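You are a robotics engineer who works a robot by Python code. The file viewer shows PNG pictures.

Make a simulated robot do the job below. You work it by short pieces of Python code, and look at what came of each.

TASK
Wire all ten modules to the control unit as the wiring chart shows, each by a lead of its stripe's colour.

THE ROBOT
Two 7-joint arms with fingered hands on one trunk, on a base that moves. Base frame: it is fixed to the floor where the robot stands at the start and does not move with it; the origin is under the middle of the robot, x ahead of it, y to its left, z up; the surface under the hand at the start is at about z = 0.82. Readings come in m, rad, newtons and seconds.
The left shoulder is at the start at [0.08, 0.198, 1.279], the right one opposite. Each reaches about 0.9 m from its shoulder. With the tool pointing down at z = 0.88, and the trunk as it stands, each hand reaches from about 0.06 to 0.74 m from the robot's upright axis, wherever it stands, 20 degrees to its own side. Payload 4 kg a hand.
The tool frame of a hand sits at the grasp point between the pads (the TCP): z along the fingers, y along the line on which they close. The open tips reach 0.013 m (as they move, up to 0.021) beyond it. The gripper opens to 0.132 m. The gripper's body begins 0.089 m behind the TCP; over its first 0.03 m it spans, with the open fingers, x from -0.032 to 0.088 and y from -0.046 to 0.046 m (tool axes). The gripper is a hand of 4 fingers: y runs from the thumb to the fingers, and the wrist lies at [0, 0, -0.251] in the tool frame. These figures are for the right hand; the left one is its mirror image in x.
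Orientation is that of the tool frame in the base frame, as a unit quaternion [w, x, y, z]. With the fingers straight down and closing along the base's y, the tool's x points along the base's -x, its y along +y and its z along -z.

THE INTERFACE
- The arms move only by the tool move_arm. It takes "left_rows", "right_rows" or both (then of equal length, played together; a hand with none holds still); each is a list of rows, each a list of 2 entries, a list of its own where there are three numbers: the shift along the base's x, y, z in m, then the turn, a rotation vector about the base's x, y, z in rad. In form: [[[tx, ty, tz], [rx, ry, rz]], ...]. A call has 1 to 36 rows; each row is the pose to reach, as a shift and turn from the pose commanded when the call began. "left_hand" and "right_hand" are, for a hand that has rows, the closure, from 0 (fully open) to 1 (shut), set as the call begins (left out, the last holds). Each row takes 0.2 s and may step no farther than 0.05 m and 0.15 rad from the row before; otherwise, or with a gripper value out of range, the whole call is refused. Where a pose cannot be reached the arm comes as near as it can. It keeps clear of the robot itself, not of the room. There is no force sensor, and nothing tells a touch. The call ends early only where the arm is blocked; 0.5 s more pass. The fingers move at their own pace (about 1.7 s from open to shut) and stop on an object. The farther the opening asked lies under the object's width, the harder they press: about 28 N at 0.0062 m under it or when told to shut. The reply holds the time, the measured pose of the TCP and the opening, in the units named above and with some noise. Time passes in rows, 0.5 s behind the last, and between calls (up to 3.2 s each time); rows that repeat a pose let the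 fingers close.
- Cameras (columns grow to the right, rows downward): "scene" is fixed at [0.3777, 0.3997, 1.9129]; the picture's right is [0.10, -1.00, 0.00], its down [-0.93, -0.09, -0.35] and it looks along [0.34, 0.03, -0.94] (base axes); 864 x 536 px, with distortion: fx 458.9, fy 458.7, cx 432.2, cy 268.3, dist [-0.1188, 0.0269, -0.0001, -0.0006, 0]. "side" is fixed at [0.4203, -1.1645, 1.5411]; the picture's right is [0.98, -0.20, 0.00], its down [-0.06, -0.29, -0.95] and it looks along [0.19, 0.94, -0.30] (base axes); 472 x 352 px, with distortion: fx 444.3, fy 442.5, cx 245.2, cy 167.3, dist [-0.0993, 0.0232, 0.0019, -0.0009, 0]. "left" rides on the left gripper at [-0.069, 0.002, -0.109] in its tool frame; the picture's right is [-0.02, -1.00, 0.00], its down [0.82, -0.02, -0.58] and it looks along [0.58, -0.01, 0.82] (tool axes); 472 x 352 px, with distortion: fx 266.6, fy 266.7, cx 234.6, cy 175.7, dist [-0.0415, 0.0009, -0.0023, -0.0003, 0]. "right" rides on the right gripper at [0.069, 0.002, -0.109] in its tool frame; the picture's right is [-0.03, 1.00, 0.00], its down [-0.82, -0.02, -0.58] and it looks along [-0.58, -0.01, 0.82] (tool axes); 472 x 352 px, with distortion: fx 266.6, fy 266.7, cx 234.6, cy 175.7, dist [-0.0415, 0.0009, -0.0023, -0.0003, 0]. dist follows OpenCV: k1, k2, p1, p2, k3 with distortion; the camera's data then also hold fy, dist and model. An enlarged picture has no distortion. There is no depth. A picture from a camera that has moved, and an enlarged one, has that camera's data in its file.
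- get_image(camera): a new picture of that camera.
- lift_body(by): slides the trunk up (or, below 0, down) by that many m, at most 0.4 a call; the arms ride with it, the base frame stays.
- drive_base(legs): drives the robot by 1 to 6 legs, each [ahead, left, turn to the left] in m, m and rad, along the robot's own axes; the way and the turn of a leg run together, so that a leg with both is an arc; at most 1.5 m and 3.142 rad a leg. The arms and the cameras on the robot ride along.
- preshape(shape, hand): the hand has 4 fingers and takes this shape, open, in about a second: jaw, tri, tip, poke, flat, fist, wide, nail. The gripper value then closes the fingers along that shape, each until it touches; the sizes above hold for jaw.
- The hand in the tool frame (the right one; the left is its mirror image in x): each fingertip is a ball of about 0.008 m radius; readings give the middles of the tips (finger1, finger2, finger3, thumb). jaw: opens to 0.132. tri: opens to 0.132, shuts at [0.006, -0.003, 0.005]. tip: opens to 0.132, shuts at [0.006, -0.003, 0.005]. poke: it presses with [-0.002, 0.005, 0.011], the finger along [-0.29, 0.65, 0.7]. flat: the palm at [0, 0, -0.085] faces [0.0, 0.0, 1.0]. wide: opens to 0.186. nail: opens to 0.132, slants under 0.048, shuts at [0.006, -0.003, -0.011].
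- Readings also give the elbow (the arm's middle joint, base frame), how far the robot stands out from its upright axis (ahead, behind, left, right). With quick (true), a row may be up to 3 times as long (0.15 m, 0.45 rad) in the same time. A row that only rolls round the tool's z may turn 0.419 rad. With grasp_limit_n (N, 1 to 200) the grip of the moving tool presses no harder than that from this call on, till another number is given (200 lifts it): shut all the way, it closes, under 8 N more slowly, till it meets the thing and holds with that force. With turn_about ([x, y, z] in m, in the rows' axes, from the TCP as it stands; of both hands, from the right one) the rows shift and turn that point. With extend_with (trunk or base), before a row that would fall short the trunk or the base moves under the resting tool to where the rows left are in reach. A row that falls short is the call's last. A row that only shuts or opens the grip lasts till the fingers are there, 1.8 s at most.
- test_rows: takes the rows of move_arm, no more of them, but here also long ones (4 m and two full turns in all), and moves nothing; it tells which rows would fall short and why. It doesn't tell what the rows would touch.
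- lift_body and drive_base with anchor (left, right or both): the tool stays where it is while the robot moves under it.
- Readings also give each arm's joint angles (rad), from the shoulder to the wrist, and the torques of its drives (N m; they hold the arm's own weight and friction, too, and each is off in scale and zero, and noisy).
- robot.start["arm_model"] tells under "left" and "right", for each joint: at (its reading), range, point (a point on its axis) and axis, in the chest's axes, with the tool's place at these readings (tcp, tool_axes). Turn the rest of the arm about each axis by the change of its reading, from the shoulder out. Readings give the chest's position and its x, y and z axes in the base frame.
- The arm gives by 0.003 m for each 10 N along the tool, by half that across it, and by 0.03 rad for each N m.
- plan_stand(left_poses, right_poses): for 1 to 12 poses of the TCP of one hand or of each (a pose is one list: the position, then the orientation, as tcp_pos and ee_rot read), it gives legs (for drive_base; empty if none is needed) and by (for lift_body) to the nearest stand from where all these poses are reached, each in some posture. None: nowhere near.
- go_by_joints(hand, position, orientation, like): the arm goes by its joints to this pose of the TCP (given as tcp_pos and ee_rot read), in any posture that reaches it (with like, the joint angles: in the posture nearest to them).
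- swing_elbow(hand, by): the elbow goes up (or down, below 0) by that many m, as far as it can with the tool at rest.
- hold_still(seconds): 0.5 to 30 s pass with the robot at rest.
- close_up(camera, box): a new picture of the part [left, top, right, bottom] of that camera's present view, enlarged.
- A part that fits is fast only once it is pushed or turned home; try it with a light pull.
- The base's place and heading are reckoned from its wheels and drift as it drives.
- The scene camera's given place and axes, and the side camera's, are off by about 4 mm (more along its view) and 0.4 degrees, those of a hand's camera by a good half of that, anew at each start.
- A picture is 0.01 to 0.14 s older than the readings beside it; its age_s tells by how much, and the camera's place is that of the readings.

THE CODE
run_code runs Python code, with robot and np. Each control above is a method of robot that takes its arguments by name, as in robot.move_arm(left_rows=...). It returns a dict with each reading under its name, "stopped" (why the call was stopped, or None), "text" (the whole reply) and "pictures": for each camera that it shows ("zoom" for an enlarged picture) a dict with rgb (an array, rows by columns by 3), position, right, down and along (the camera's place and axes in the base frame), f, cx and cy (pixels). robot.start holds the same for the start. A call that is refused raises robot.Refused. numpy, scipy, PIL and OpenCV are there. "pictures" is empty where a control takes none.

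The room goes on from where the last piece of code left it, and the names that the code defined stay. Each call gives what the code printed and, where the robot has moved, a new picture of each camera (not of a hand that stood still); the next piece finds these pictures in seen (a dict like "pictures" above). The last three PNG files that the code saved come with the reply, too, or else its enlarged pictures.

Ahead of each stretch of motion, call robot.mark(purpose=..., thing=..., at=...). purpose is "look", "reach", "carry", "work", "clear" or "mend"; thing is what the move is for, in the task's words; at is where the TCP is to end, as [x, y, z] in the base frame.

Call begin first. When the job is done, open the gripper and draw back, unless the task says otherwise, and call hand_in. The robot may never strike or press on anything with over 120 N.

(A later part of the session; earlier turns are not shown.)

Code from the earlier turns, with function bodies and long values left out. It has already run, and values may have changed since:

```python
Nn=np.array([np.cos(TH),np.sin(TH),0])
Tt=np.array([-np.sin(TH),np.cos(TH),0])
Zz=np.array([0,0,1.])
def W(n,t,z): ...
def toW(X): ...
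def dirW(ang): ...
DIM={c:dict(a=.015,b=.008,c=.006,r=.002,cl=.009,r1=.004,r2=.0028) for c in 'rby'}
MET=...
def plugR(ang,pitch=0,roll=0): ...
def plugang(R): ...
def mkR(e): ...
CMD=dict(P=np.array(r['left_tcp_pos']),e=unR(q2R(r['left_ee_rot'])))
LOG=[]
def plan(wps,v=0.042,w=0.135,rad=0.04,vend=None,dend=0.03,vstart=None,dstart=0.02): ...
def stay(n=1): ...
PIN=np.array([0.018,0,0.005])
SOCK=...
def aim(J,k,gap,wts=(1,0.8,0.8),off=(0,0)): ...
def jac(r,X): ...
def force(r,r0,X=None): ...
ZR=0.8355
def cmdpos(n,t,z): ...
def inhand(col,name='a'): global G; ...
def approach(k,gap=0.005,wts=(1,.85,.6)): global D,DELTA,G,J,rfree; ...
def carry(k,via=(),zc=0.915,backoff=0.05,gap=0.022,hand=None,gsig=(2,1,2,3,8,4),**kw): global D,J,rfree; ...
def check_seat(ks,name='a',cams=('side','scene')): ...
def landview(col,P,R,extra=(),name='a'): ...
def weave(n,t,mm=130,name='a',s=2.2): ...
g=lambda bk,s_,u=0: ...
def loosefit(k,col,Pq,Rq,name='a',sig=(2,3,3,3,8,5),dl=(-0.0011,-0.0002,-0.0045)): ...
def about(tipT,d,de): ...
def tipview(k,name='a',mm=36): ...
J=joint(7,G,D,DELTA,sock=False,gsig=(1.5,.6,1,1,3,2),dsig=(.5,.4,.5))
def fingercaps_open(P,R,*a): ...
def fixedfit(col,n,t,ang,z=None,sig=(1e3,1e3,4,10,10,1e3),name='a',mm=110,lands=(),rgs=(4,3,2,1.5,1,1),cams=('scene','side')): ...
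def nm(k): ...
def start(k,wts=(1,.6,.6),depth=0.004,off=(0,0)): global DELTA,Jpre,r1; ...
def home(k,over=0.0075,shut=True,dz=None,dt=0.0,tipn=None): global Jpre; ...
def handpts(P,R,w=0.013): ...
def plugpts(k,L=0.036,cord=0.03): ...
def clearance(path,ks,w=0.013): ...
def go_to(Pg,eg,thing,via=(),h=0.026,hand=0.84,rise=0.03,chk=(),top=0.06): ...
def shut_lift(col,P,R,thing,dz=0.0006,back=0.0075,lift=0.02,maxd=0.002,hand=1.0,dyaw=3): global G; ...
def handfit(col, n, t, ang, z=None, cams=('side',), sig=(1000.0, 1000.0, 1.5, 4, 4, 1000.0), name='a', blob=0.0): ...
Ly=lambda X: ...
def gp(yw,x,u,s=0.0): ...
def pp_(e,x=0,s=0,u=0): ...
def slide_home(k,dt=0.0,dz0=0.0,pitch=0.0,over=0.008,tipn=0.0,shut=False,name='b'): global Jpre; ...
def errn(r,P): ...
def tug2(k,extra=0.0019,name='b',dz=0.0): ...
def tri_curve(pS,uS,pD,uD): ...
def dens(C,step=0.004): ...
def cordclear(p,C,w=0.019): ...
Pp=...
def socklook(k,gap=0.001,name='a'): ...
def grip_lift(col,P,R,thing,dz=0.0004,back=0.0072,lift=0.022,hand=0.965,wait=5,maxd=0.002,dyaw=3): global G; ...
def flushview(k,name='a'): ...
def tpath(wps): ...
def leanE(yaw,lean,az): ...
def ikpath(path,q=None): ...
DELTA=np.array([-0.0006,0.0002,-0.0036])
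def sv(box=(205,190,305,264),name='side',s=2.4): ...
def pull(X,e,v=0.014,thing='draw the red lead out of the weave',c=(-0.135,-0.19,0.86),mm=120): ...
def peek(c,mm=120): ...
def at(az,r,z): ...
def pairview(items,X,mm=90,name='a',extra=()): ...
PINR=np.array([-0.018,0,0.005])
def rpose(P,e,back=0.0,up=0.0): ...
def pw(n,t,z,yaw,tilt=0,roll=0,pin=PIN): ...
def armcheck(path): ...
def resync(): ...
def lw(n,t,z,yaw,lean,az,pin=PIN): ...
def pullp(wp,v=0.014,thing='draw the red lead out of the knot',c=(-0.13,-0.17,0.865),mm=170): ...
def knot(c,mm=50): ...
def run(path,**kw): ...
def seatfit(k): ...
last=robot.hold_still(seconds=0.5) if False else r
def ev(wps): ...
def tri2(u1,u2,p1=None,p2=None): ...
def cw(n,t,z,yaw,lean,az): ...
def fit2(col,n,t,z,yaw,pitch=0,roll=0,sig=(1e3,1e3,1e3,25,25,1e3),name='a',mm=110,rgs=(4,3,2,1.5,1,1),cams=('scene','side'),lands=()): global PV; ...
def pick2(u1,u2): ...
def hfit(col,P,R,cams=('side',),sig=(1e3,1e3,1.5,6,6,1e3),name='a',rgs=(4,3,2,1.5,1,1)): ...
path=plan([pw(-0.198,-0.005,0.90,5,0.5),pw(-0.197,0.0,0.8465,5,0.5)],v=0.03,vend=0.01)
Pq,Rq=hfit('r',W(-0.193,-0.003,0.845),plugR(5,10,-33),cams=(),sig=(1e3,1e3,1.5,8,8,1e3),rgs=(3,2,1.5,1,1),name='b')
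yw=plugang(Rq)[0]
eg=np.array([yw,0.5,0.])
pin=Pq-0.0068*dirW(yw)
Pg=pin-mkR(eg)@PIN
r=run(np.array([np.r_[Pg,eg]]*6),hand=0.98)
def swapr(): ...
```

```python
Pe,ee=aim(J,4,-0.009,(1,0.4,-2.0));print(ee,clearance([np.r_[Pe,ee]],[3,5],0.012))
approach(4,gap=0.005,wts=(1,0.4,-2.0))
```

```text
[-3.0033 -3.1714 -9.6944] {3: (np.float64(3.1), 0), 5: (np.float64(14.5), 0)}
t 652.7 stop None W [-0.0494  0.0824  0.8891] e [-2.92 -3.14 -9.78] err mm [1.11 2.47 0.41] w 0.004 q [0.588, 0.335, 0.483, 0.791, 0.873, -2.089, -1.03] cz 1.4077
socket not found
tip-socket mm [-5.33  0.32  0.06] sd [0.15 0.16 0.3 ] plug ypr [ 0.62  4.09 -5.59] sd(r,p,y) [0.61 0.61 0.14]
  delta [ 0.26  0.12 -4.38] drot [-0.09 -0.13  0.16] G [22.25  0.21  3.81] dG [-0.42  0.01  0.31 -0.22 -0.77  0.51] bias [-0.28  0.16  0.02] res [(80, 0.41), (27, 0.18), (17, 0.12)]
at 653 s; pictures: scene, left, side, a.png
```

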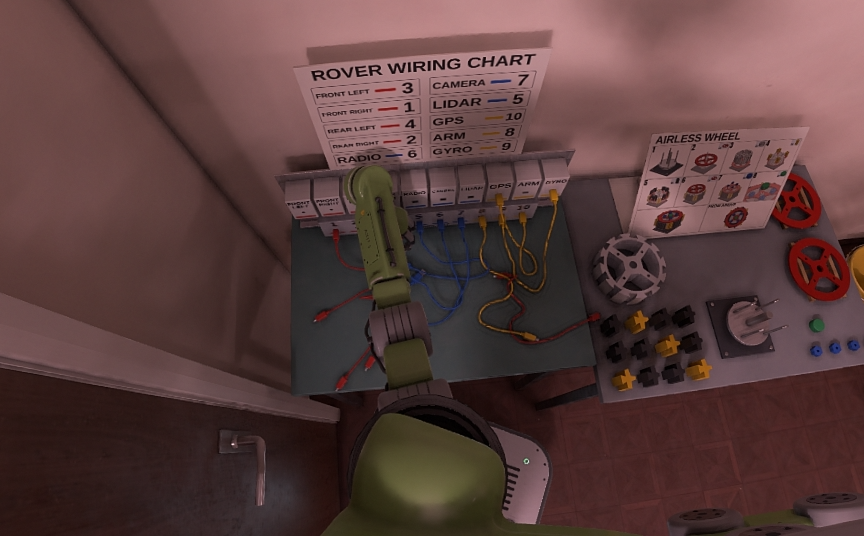

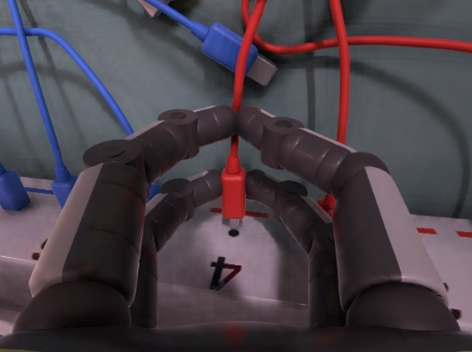

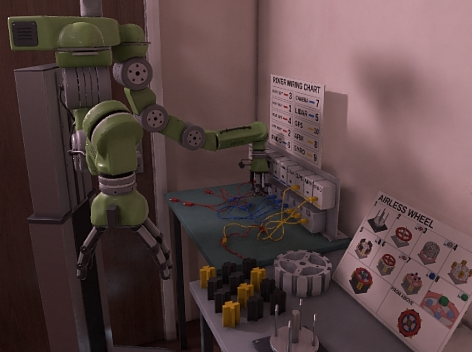

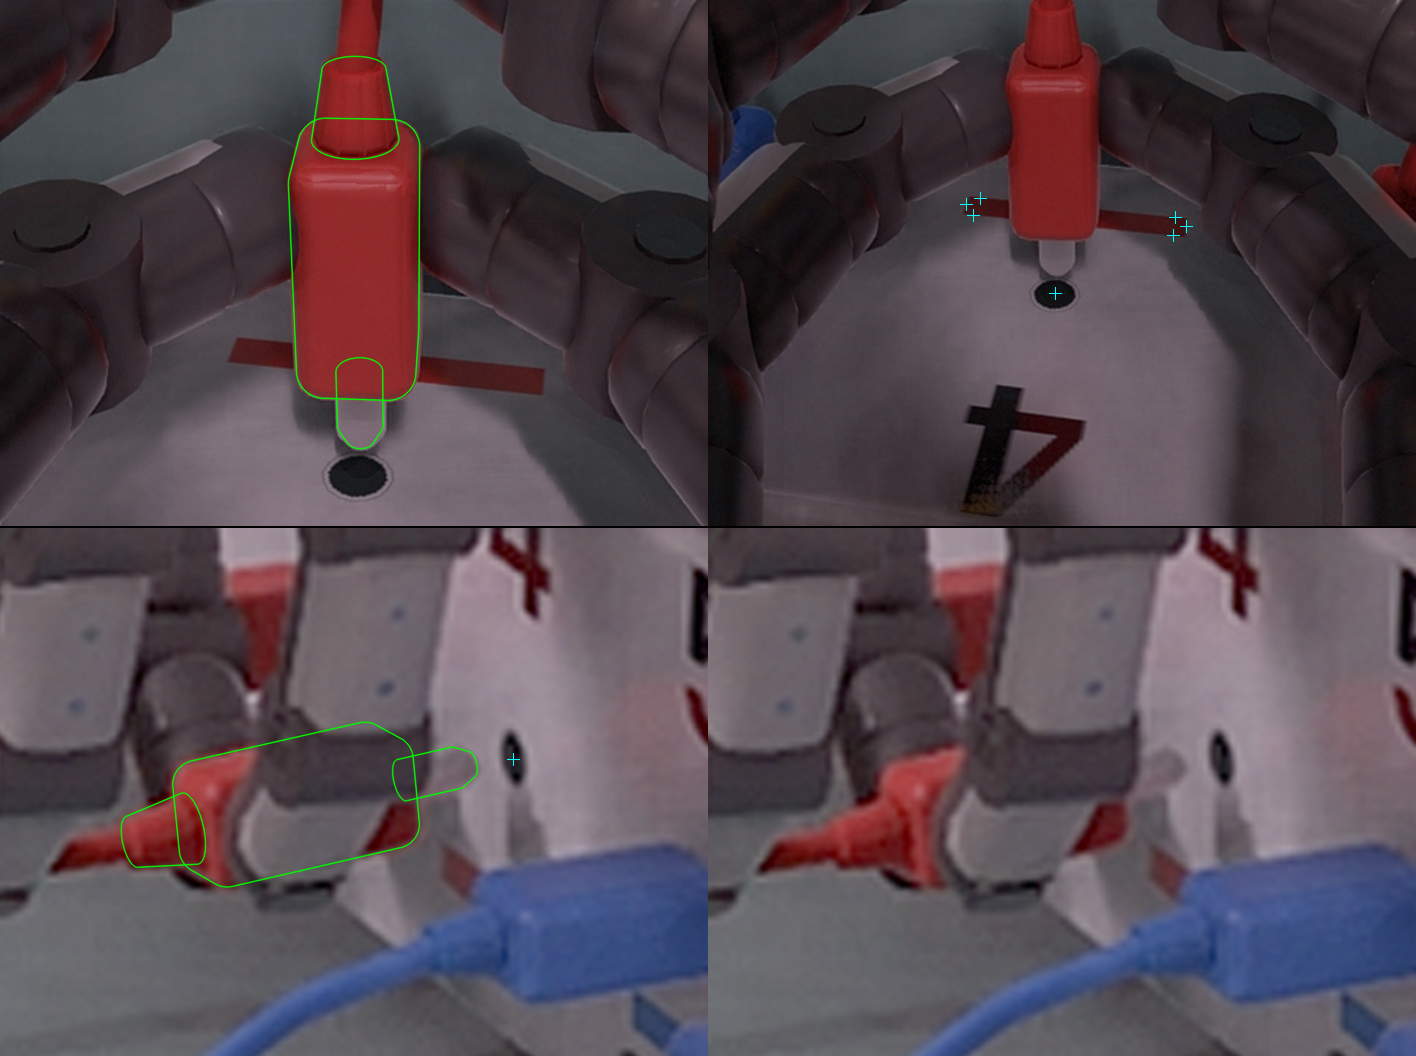

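```python
print(aim(J,4,0.003,(1,-0.3,1.5))[1])
start(4,wts=(1,-0.3,1.5),depth=0.003)
```

```text
[-2.5274 -2.3966 -1.2761]
t 654.0 stop None W [-0.0423  0.0806  0.8882] e [-2.37 -2.4  -1.31] err mm [-0.06  1.54  0.28] w 0.0031 q [0.513, 0.335, 0.473, 0.815, 0.707, -2.047, -0.986] cz 1.4078
start (array([ 2.6,  0.1, -0.2]), 2.3) [0.007, 0.0122, -0.0123, -0.0071]
tip-socket mm [ 2.15 -0.67 -0.38] sd [0.38 0.44 0.7 ] plug ypr [-0.57  5.45  2.42] sd(r,p,y) [0.58 1.15 0.16]
  delta [ 0.01  0.1  -4.48] drot [-0.02 -0.03  0.03] G [21.7   0.62  4.13] dG [-0.37  0.41  0.32 -0.49 -0.28 -0.44] bias [-0.26  0.35  0.02] res [(82, 0.39), (16, 0.16), (4, 0.22)]
at 654 s; pictures: scene, left, side, b.png, a.png
```

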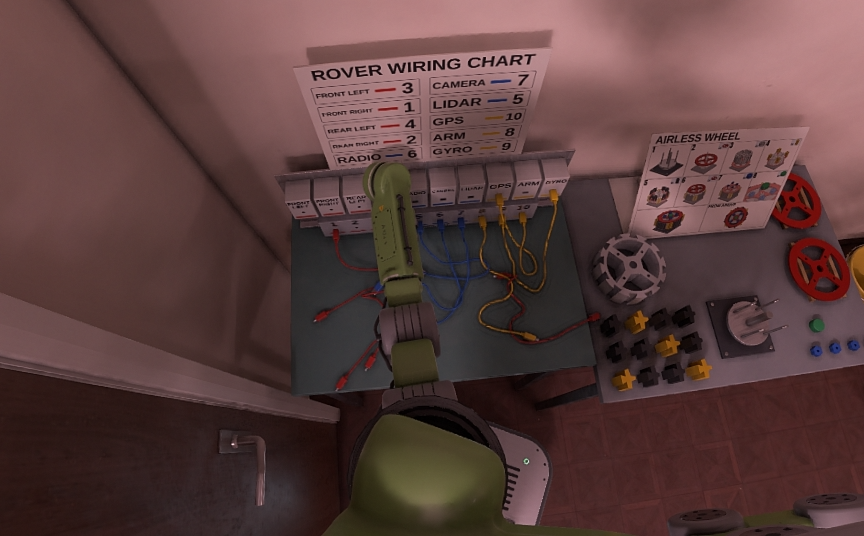

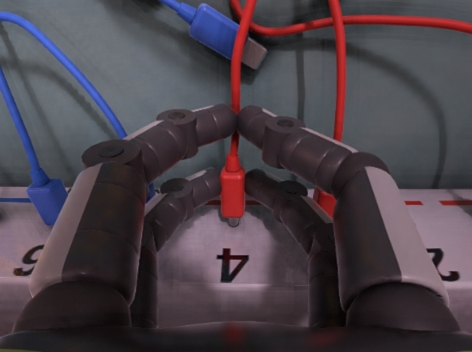

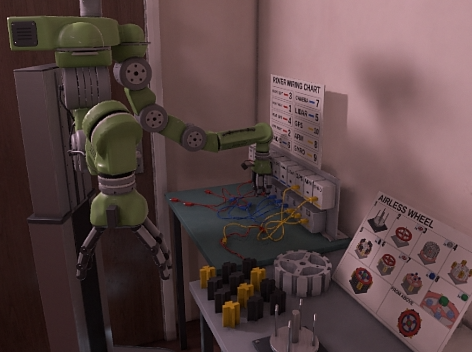

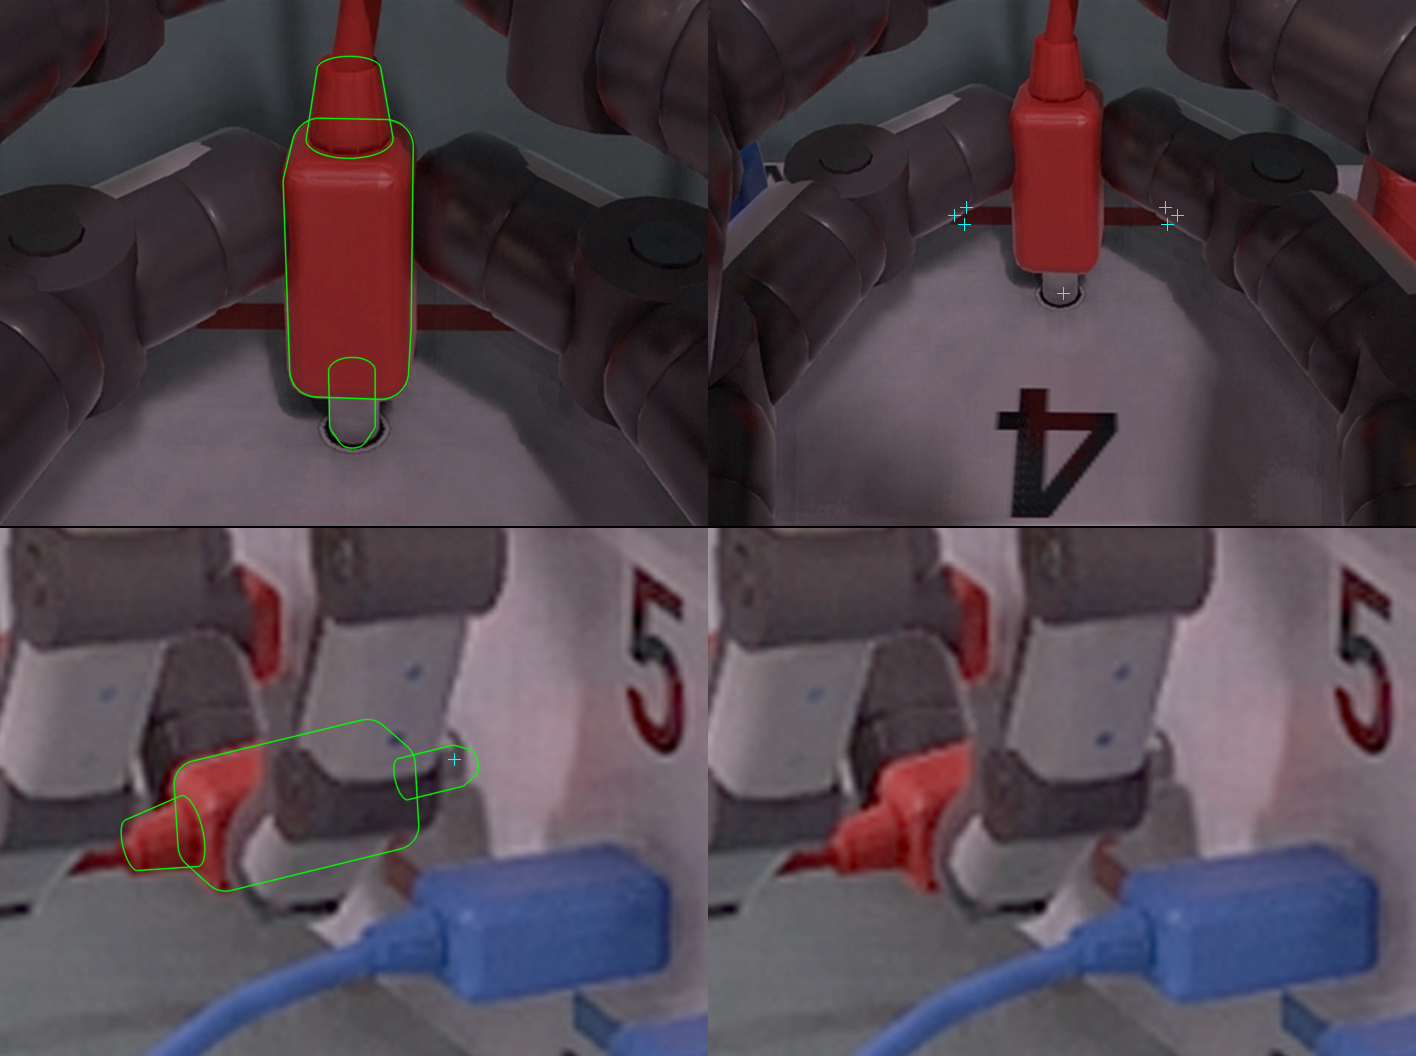

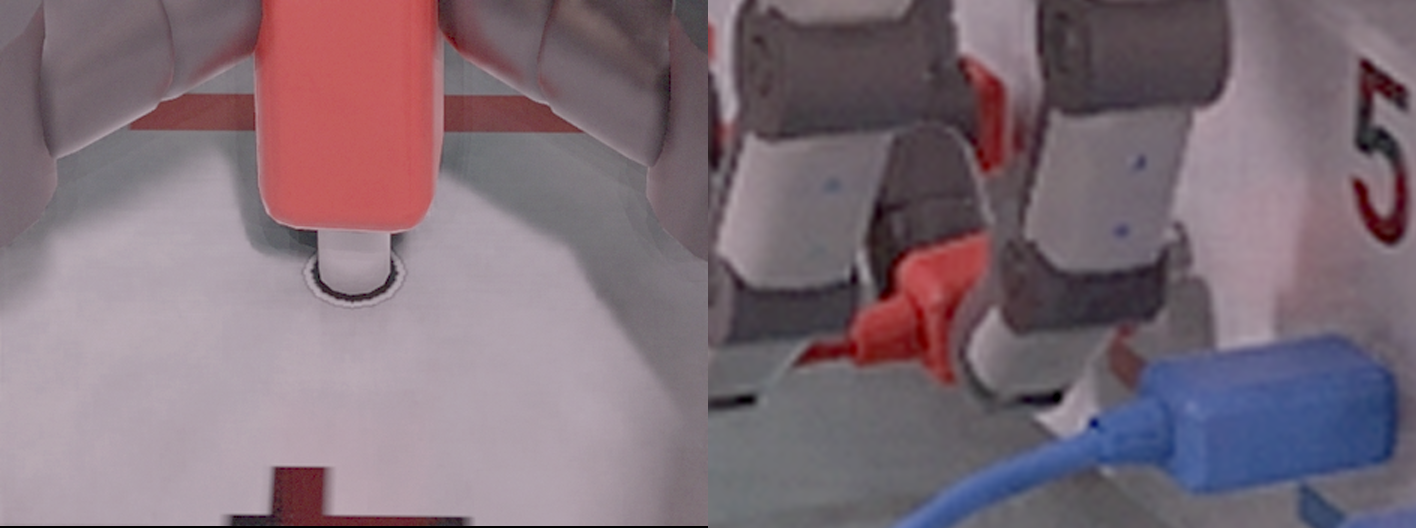

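```python
slide_home(4,pitch=5.0,tipn=0.002,shut=True,over=0.008)
tug2(4,extra=0.0025,name='b')
```

```text
entered [1.  0.1 1.8]
t 656.9 stop None W [-0.0351  0.0792  0.8885] e [-2.69 -0.77 -1.09] err mm [-7.83  0.09 -1.66] w 0.0002 q [0.511, 0.356, 0.449, 0.81, 0.679, -1.997, -1.018] cz 1.4076
dz 2.8 push (array([20.1, -0.4, -0.2]), 1.8) [0.0044, 0.0108, -0.0094, -0.0035]
tip-socket mm [ 4.9  -0.33 -1.08] sd [0.34 0.43 0.58] plug ypr [1.02 4.01 0.4 ] sd(r,p,y) [0.58 1.02 0.17]
  delta [-8.97 -0.08 -6.82] drot [-0.05  0.07  0.07] G [18.19  0.87  5.03] dG [-2.31  0.25  0.9   0.51 -3.59  0.97] bias [ 0.31  0.63 -0.11] res [(79, 0.45), (19, 0.21), (3, 0.16)]
t 658.1 stop None W [-0.0355  0.0809  0.8891] e [-2.46 -0.56 -1.34] err mm [ 1.86  1.81 -1.06] w 0.0002 q [0.515, 0.325, 0.476, 0.833, 0.698, -2.019, -1.004] cz 1.4069
pull 8.4 7.3 10.2 (array([ 3.2, -1.2,  0.9]), 1.6)
at 658 s; pictures: scene, left, side, a.png, b.png
```

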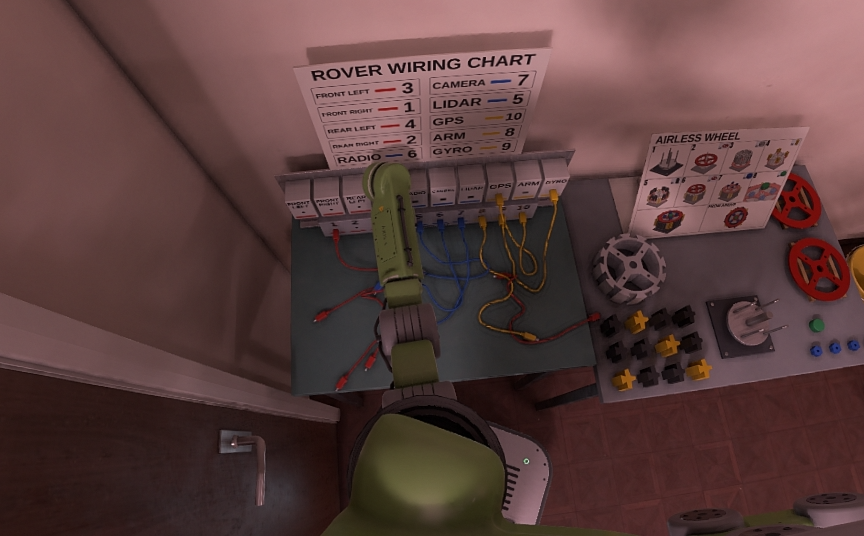

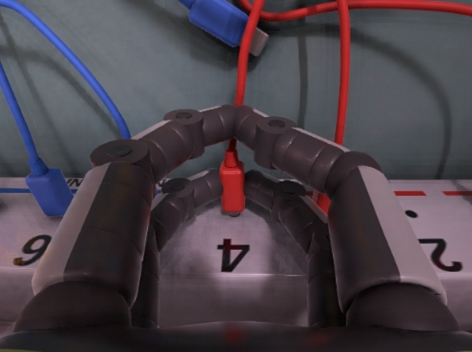

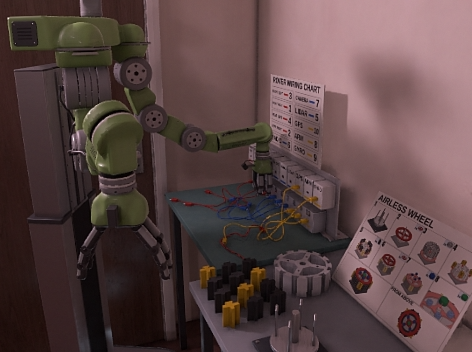

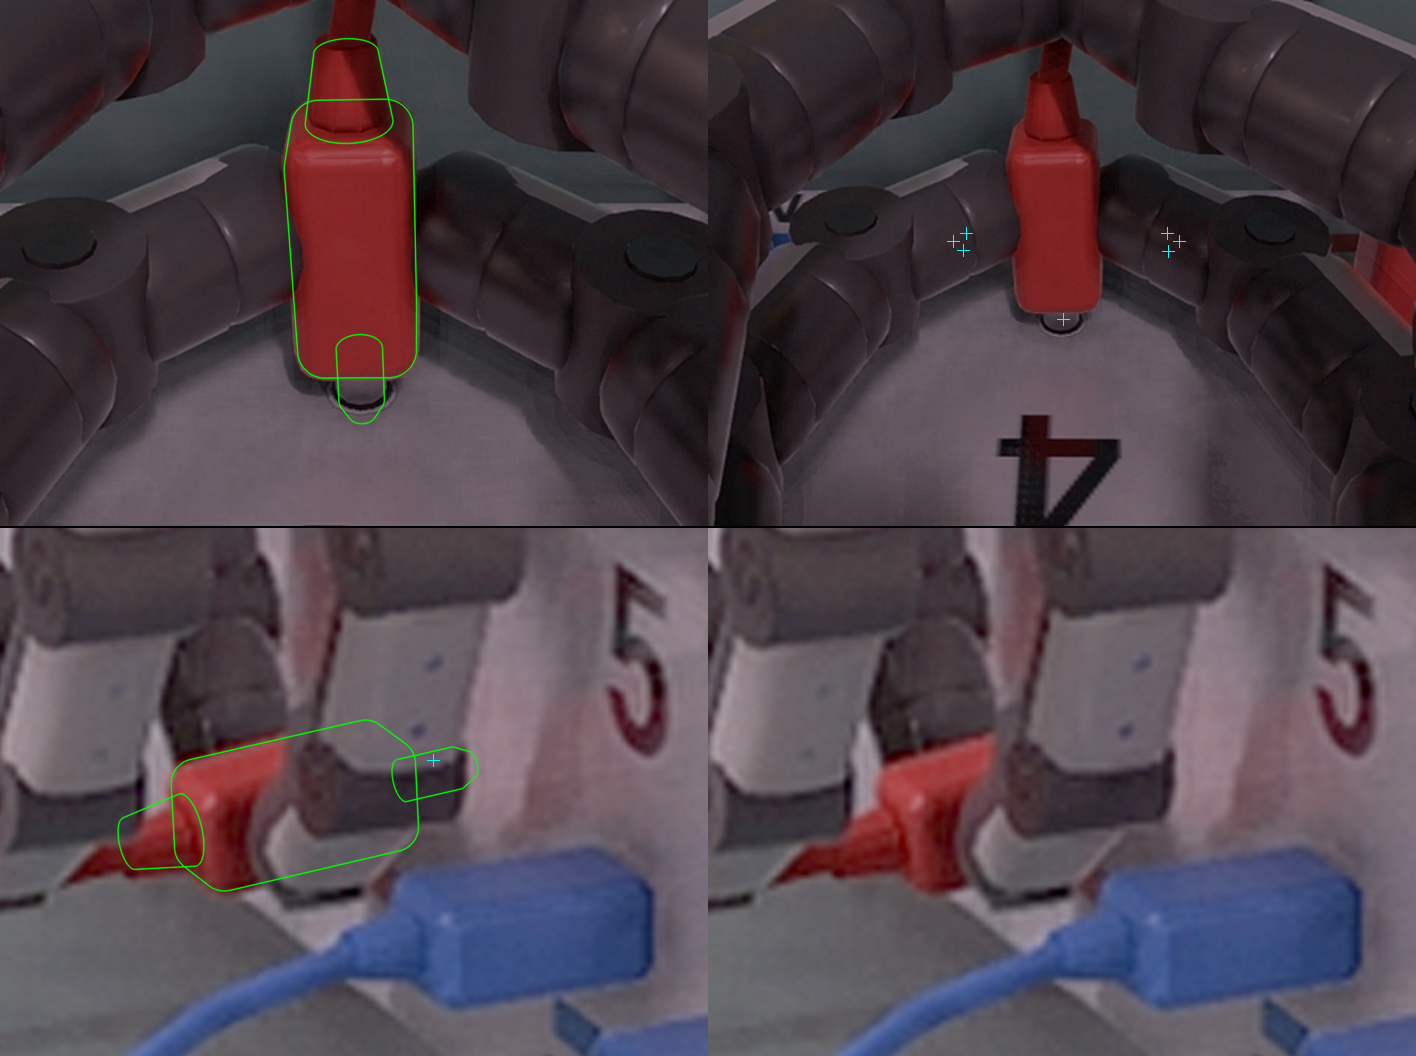

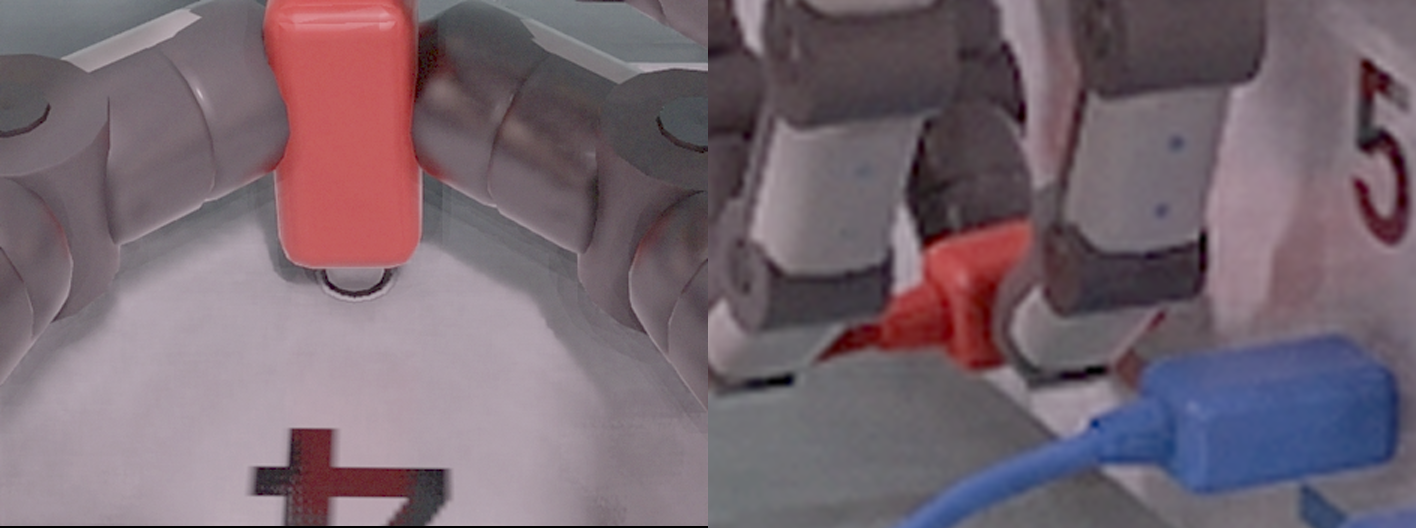

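```python
import inspect
print(DIM,MET,PIN,PINR,SOCK[4],DELTA)
print(toW(np.array(last['left_tcp_pos'])) if 'left_tcp_pos' in last else last.keys())
tipview(4,'a',mm=50)
check_seat([4,3,5,9],'b')
```

```text
{'r': {'a': np.float64(0.01385656459178612), 'b': np.float64(0.006201857095302306), 'c': np.float64(0.0068689636971274925), 'r': np.float64(0.002872037896676958), 'cl': 0.0075, 'r1': np.float64(0.004284646001761847), 'r2': np.float64(0.0030581370886787035)}, 'b': {'a': np.float64(0.013874760175387985), 'b': np.float64(0.007933999293540505), 'c': np.float64(0.006480089412828006), 'r': np.float64(0.0031511791669292808), 'cl': 0.0075, 'r1': np.float64(0.004050572839568597), 'r2': np.float64(0.002966976038567779)}, 'y': {'a': np.float64(0.013813688948631836), 'b': np.float64(0.00806267951910096), 'c': np.float64(0.006380721771549057), 'r': np.float64(0.003157094474460696), 'cl': 0.0075, 'r1': np.float64(0.004154600858458671), 'r2': np.float64(0.0030394927607281116)}} {'r': {'l': 0.0092, 'w': 0.0025, 'h': 0.0025, 'ch': 0.002}, 'b': {'l': 0.0135, 'w': 0.0061, 'h': 0.0043, 'ch': 0.0027}, 'y': {'l': 0.0087, 'w': 0.0059, 'h': 0.0024, 'ch': 0.0018, 'cv': 0.0012}} [0.018 0.    0.005] [-0.018  0.     0.005] [0.    0.078 0.881] [ 0.0003  0.0001 -0.0044]
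[-0.0355  0.0809  0.8891]
4 front gap mm 3.71 t,z [-0.2 -0.6] [ 1.5  8.3 -0.1] 0.49 26 0.6
3 front gap mm 0.0 t,z [0. 0.] [ 0. -0.  0.] nan 0 3.0
5 front gap mm -0.17 t,z [-0.3 -0.1] [ 1.  -0.4  0.2] 0.15 143 0.13
9 front gap mm 1.53 t,z [0.8 0.2] [-2.4  0.3 -0.3] 0.25 157 0.13
at 658 s; pictures: a.png, b.png
```

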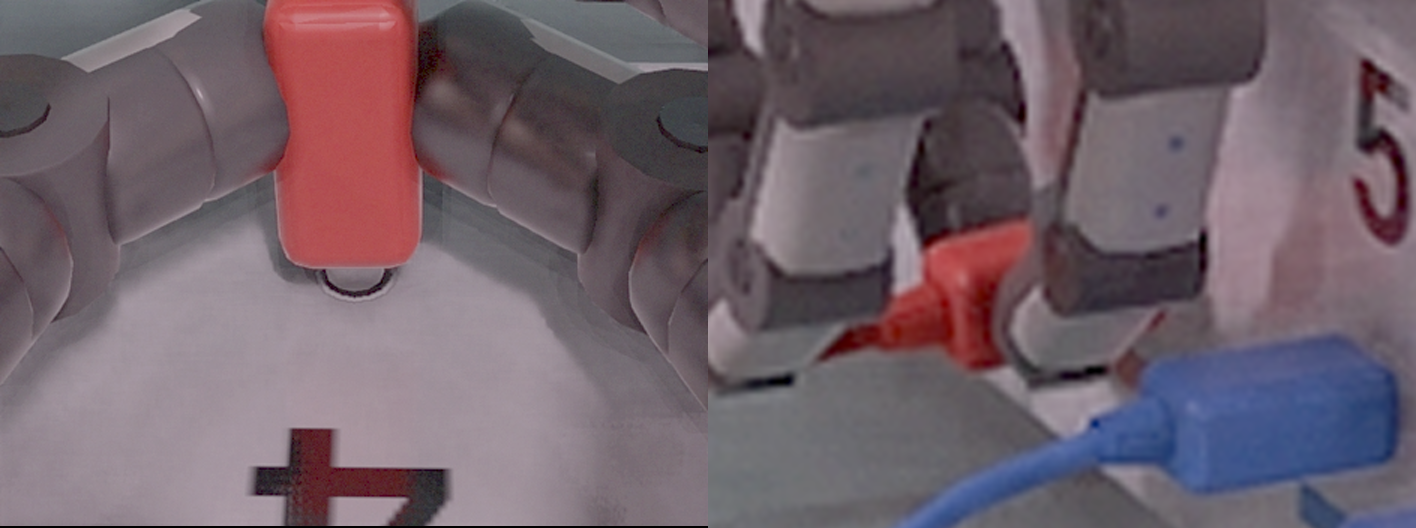

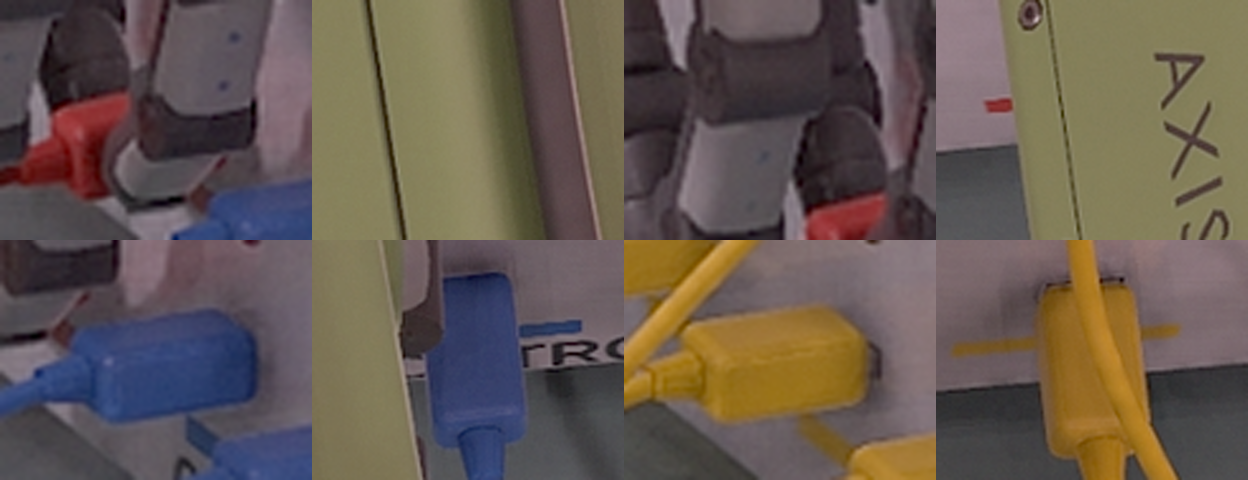

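```python
P2,R2=seatfit(4)
print('pinch now',toW(CMD['P']+mkR(CMD['e'])@PIN)+DELTA)
e=np.array([-0.5,1.0,0.0])
Pn=cmdpos(-0.0262,0.078,0.8815)-mkR(e)@PIN
print(toW(Pn),toW(CMD['P']))
robot.mark(purpose='mend',thing='regrip the red plug in port 4 further back',at=Pn.tolist())
A=CMD['P'].copy();e0=CMD['e'].copy()
rows=np.array([np.r_[A,e0],np.r_[A,e0],np.r_[A+0.3*(Pn-A),e0+0.3*(e-e0)],np.r_[A+0.75*(Pn-A),e0+0.75*(e-e0)],np.r_[Pn,e]])
rfree=run(rows,hand=0.84)
tipview(4,'a',mm=60)
P2,R2=seatfit(4)
```

```text
4 [-0.0183  0.0769  0.8799] [ 4.2  4.6 -0.1] 0.36 25
pinch now [-0.0192  0.0783  0.8807]
[-0.0445  0.078   0.8906] [-0.0374  0.0791  0.8902]
t 660.2 stop None W [-0.0419  0.0788  0.8907] e [-0.62  1.03 -0.1 ] err mm [2.66 0.78 0.13] w 0.0218 q [0.503, 0.251, 0.518, 0.899, 0.679, -2.021, -0.96] cz 1.407
4 [-0.0187  0.0775  0.8801] [ 2.1  3.9 -0.1] 0.31 21
at 660 s; pictures: scene, left, side, a.png
```

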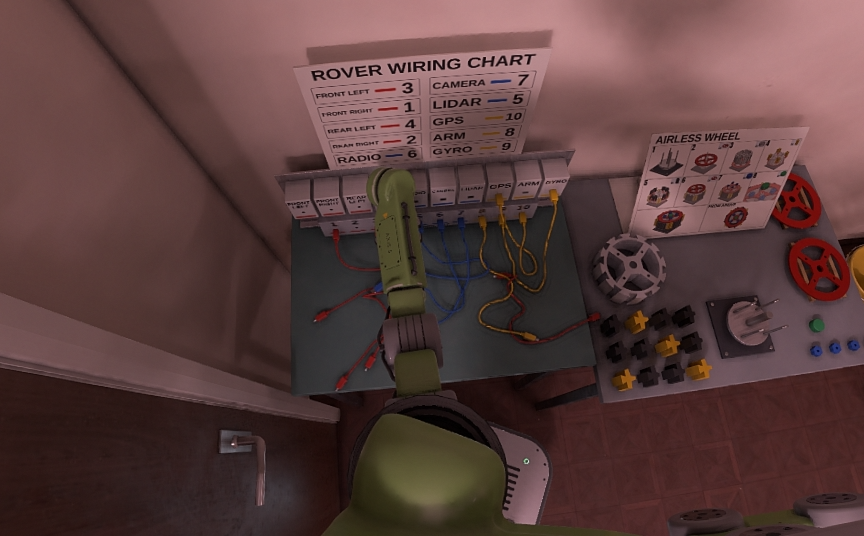

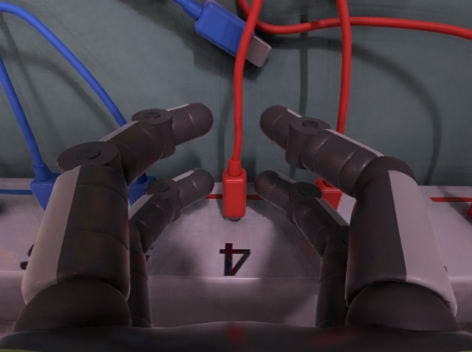

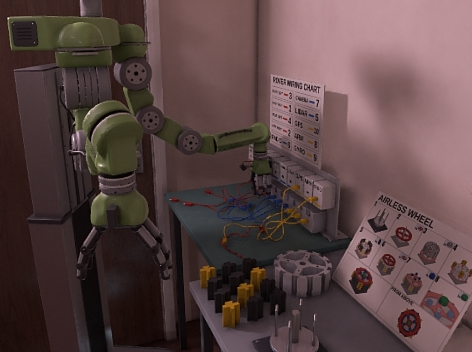

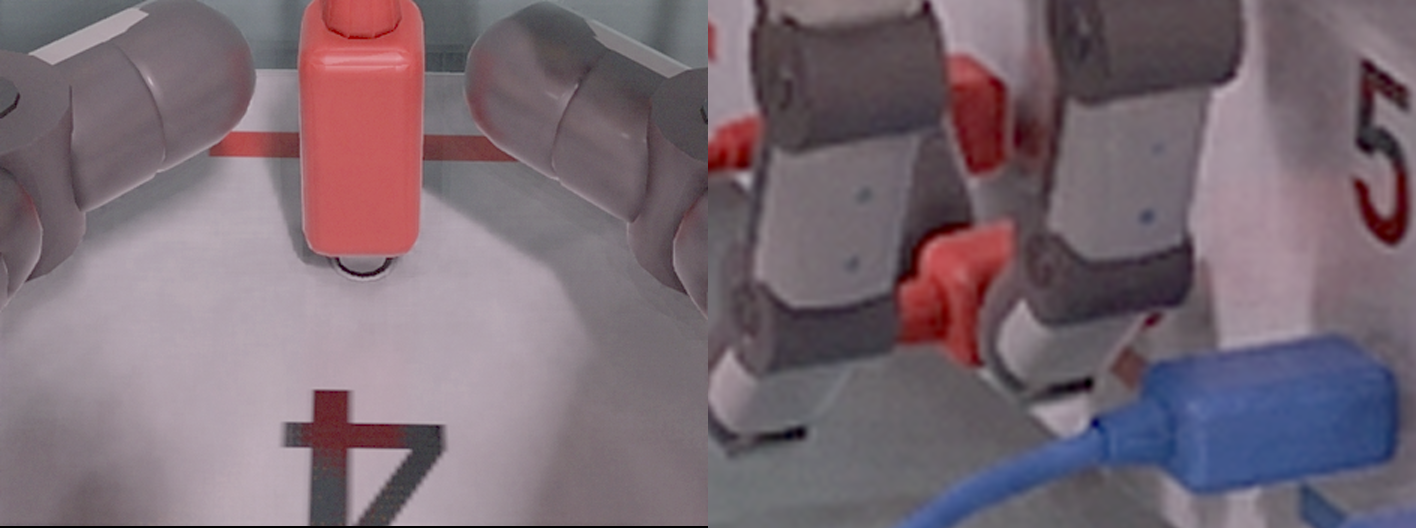

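```python
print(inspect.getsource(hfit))
Pg,eg=CMD['P'].copy(),CMD['e'].copy()
Pp,Rp=hfit('r',P2,R2,cams=('left','side'),sig=(2,1,1,2,3,4))
print(toW(Pp)+DELTA,plugang(Rp))
r=robot.get_image(camera='left');print({k:v for k,v in r.items() if k not in('pictures','text')}.keys())
print(toW(np.array(r['left_tcp_pos'])) if 'left_tcp_pos' in r else '')
```

```text
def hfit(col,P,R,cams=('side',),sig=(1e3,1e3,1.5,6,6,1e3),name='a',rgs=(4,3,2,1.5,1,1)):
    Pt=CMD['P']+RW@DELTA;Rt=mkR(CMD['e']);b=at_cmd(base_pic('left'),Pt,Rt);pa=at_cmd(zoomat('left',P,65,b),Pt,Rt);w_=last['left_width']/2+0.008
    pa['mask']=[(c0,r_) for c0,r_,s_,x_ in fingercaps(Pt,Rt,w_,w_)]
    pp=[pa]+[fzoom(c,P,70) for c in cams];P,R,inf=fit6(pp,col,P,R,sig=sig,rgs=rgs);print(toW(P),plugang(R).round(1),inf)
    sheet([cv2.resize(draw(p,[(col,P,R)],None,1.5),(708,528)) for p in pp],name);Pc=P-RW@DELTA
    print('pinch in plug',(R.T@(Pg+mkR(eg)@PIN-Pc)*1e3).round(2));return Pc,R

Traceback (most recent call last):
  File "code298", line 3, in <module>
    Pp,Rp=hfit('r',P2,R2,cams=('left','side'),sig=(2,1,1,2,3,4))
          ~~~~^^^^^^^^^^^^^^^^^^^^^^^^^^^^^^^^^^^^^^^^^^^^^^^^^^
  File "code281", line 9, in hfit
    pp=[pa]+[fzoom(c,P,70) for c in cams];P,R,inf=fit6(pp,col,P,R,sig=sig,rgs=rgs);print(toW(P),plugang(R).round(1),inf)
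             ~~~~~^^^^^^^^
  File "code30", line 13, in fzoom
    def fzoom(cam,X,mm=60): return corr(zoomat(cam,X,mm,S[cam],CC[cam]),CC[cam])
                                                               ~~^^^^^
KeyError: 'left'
at 660 s; pictures: 1883_zoom.png
```

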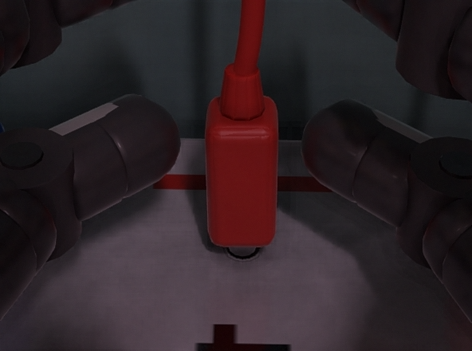

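```python
Pp,Rp=hfit('r',P2,R2,cams=(),sig=(4,2,0.7,3,3,4))
print(toW(Pp)+DELTA,plugang(Rp))
print(last['left_fingertips'],last['left_joint torques'])
```

```text
[-0.0201  0.0783  0.8806] [ 1.1 -0.2  0.7] {'med': 0.23, 'n': 123, 'sd': [0.3, 0.04, 0.38, 0.63, 1.01, 0.16]}
pinch in plug [-6.07 -0.17  0.86]
[-0.0201  0.0783  0.8806] [ 1.1065 -0.2444  0.7394]
[[-0.0173, 0.0192, 0.0052], [0.0173, 0.0194, 0.0046], [0.0176, -0.0189, 0.0053], [-0.0182, -0.0197, 0.0053]] [-0.06, 14.74, 12.1, 5.76, -0.23, 0.0, 0.04]
at 660 s; pictures: a.png
```

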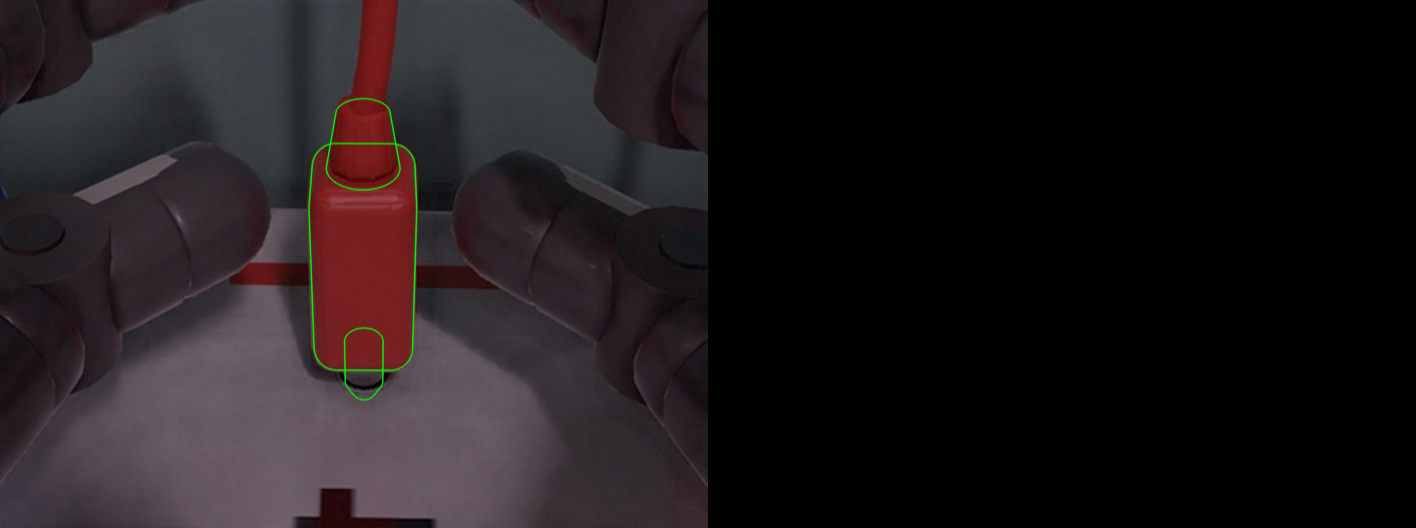

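```python
for r in LOG[-8:]:
    print(round(r['time'],1) if 'time' in r else '', toW(np.array(r['left_tcp_pos'])), r['left_width'], r['left_joint torques'], np.round(r['left_joint angles'],3) if 'left_joint angles' in r else '')
print(LOG[-1].keys())
print(armcheck(stay(1)))
r=robot.get_image(camera='side')
print(r['text'][:1500])
```

```text
648.5 [-0.2172 -0.0047  0.8535] 0.0069 [-0.57, 5.19, 8.84, 5.72, -0.08, -0.09, 0.08] [ 0.265 -0.408  0.703  1.398  0.702 -2.077 -0.59 ]
651.2 [-0.0664  0.0789  0.883 ] 0.0055 [-0.15, 13.55, 12.81, 6.04, -0.08, 0.09, 0.02] [ 0.557  0.201  0.539  0.916  0.812 -2.086 -0.991]
652.7 [-0.0494  0.0824  0.8891] 0.004 [-0.21, 15.17, 12.53, 6.05, -0.08, 0.1, 0.07] [ 0.588  0.335  0.483  0.791  0.873 -2.089 -1.03 ]
654.0 [-0.0423  0.0806  0.8882] 0.0031 [-0.39, 17.65, 13.38, 6.19, -0.12, 0.54, 0.03] [ 0.513  0.335  0.473  0.815  0.707 -2.047 -0.986]
654.9 [-0.0405  0.0799  0.8865] 0.0019 [-0.25, 17.39, 13.86, 6.65, -0.15, 0.33, -0.01] [ 0.513  0.342  0.469  0.81   0.705 -2.044 -0.988]
656.9 [-0.0351  0.0792  0.8885] 0.0002 [-1.36, 26.46, 20.07, 11.15, 0.29, 3.85, 0.08] [ 0.511  0.356  0.449  0.81   0.679 -1.997 -1.018]
658.1 [-0.0355  0.0809  0.8891] 0.0002 [-0.34, 17.93, 14.06, 6.94, 0.37, 0.83, 0.04] [ 0.515  0.325  0.476  0.833  0.698 -2.019 -1.004]
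660.2 [-0.0419  0.0788  0.8907] 0.0218 [-0.06, 14.74, 12.1, 5.76, -0.23, 0.0, 0.04] [ 0.503  0.251  0.518  0.899  0.679 -2.021 -0.96 ]
dict_keys(['stopped', 'text', 'time', 'left_tcp_pos', 'left_ee_rot', 'left_width', 'left_shape', 'left_fingertips', 'left_joint angles', 'left_joint torques', 'left_elbow', 'right_tcp_pos', 'right_ee_rot', 'right_width', 'right_shape', 'right_fingertips', 'right_joint angles', 'right_joint torques', 'right_elbow', "left joints allow a turn about the tool's z of", 'trunk travel left (down, up)', 'robot x, y, heading', 'stands out', 'chest position', 'chest axes'])
[[ 0.1131  0.2155 -0.162 ]]
taken
at 660 s; pictures: none, as the robot has not moved
```

```python
A=CMD['P'].copy();e=CMD['e'].copy()
B=A-0.0025*Nn+0.0002*Tt-0.0006*Zz
robot.mark(purpose='work',thing='press the plug home in port 4',at=(B+0.006*Nn).tolist())
rfree=run(np.array([np.r_[B,e]]*4),hand=1.0)
tipview(4,'b',mm=50)
r=run(np.array([np.r_[B+d*Nn,e+[0,0.4*d/0.0105,0]] for d in (0.0025,0.005,0.008,0.0105)]))
print(force(r,rfree),r['left_fingertips'])
tipview(4,'a',mm=50)
```

```text
t 661.5 stop None W [-0.0455  0.0796  0.89  ] e [-0.62  1.03 -0.1 ] err mm [1.55 1.4  0.03] w 0.0006 q [0.504, 0.237, 0.525, 0.908, 0.681, -2.026, -0.958] cz 1.4069
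t 663.1 stop None W [-0.0438  0.0806  0.8881] e [-0.85  0.93  0.14] err mm [-7.22  2.39 -1.87] w 0.0015 q [0.501, 0.272, 0.499, 0.878, 0.663, -2.004, -0.972] cz 1.408
(array([20.4,  0.8, -3.1]), 2.4) [[-0.0175, 0.0037, 0.0047], [0.0177, 0.0122, 0.005], [0.0181, -0.0104, 0.0051], [-0.0183, -0.0028, 0.0033]]
at 663 s; pictures: scene, left, side, b.png, a.png
```

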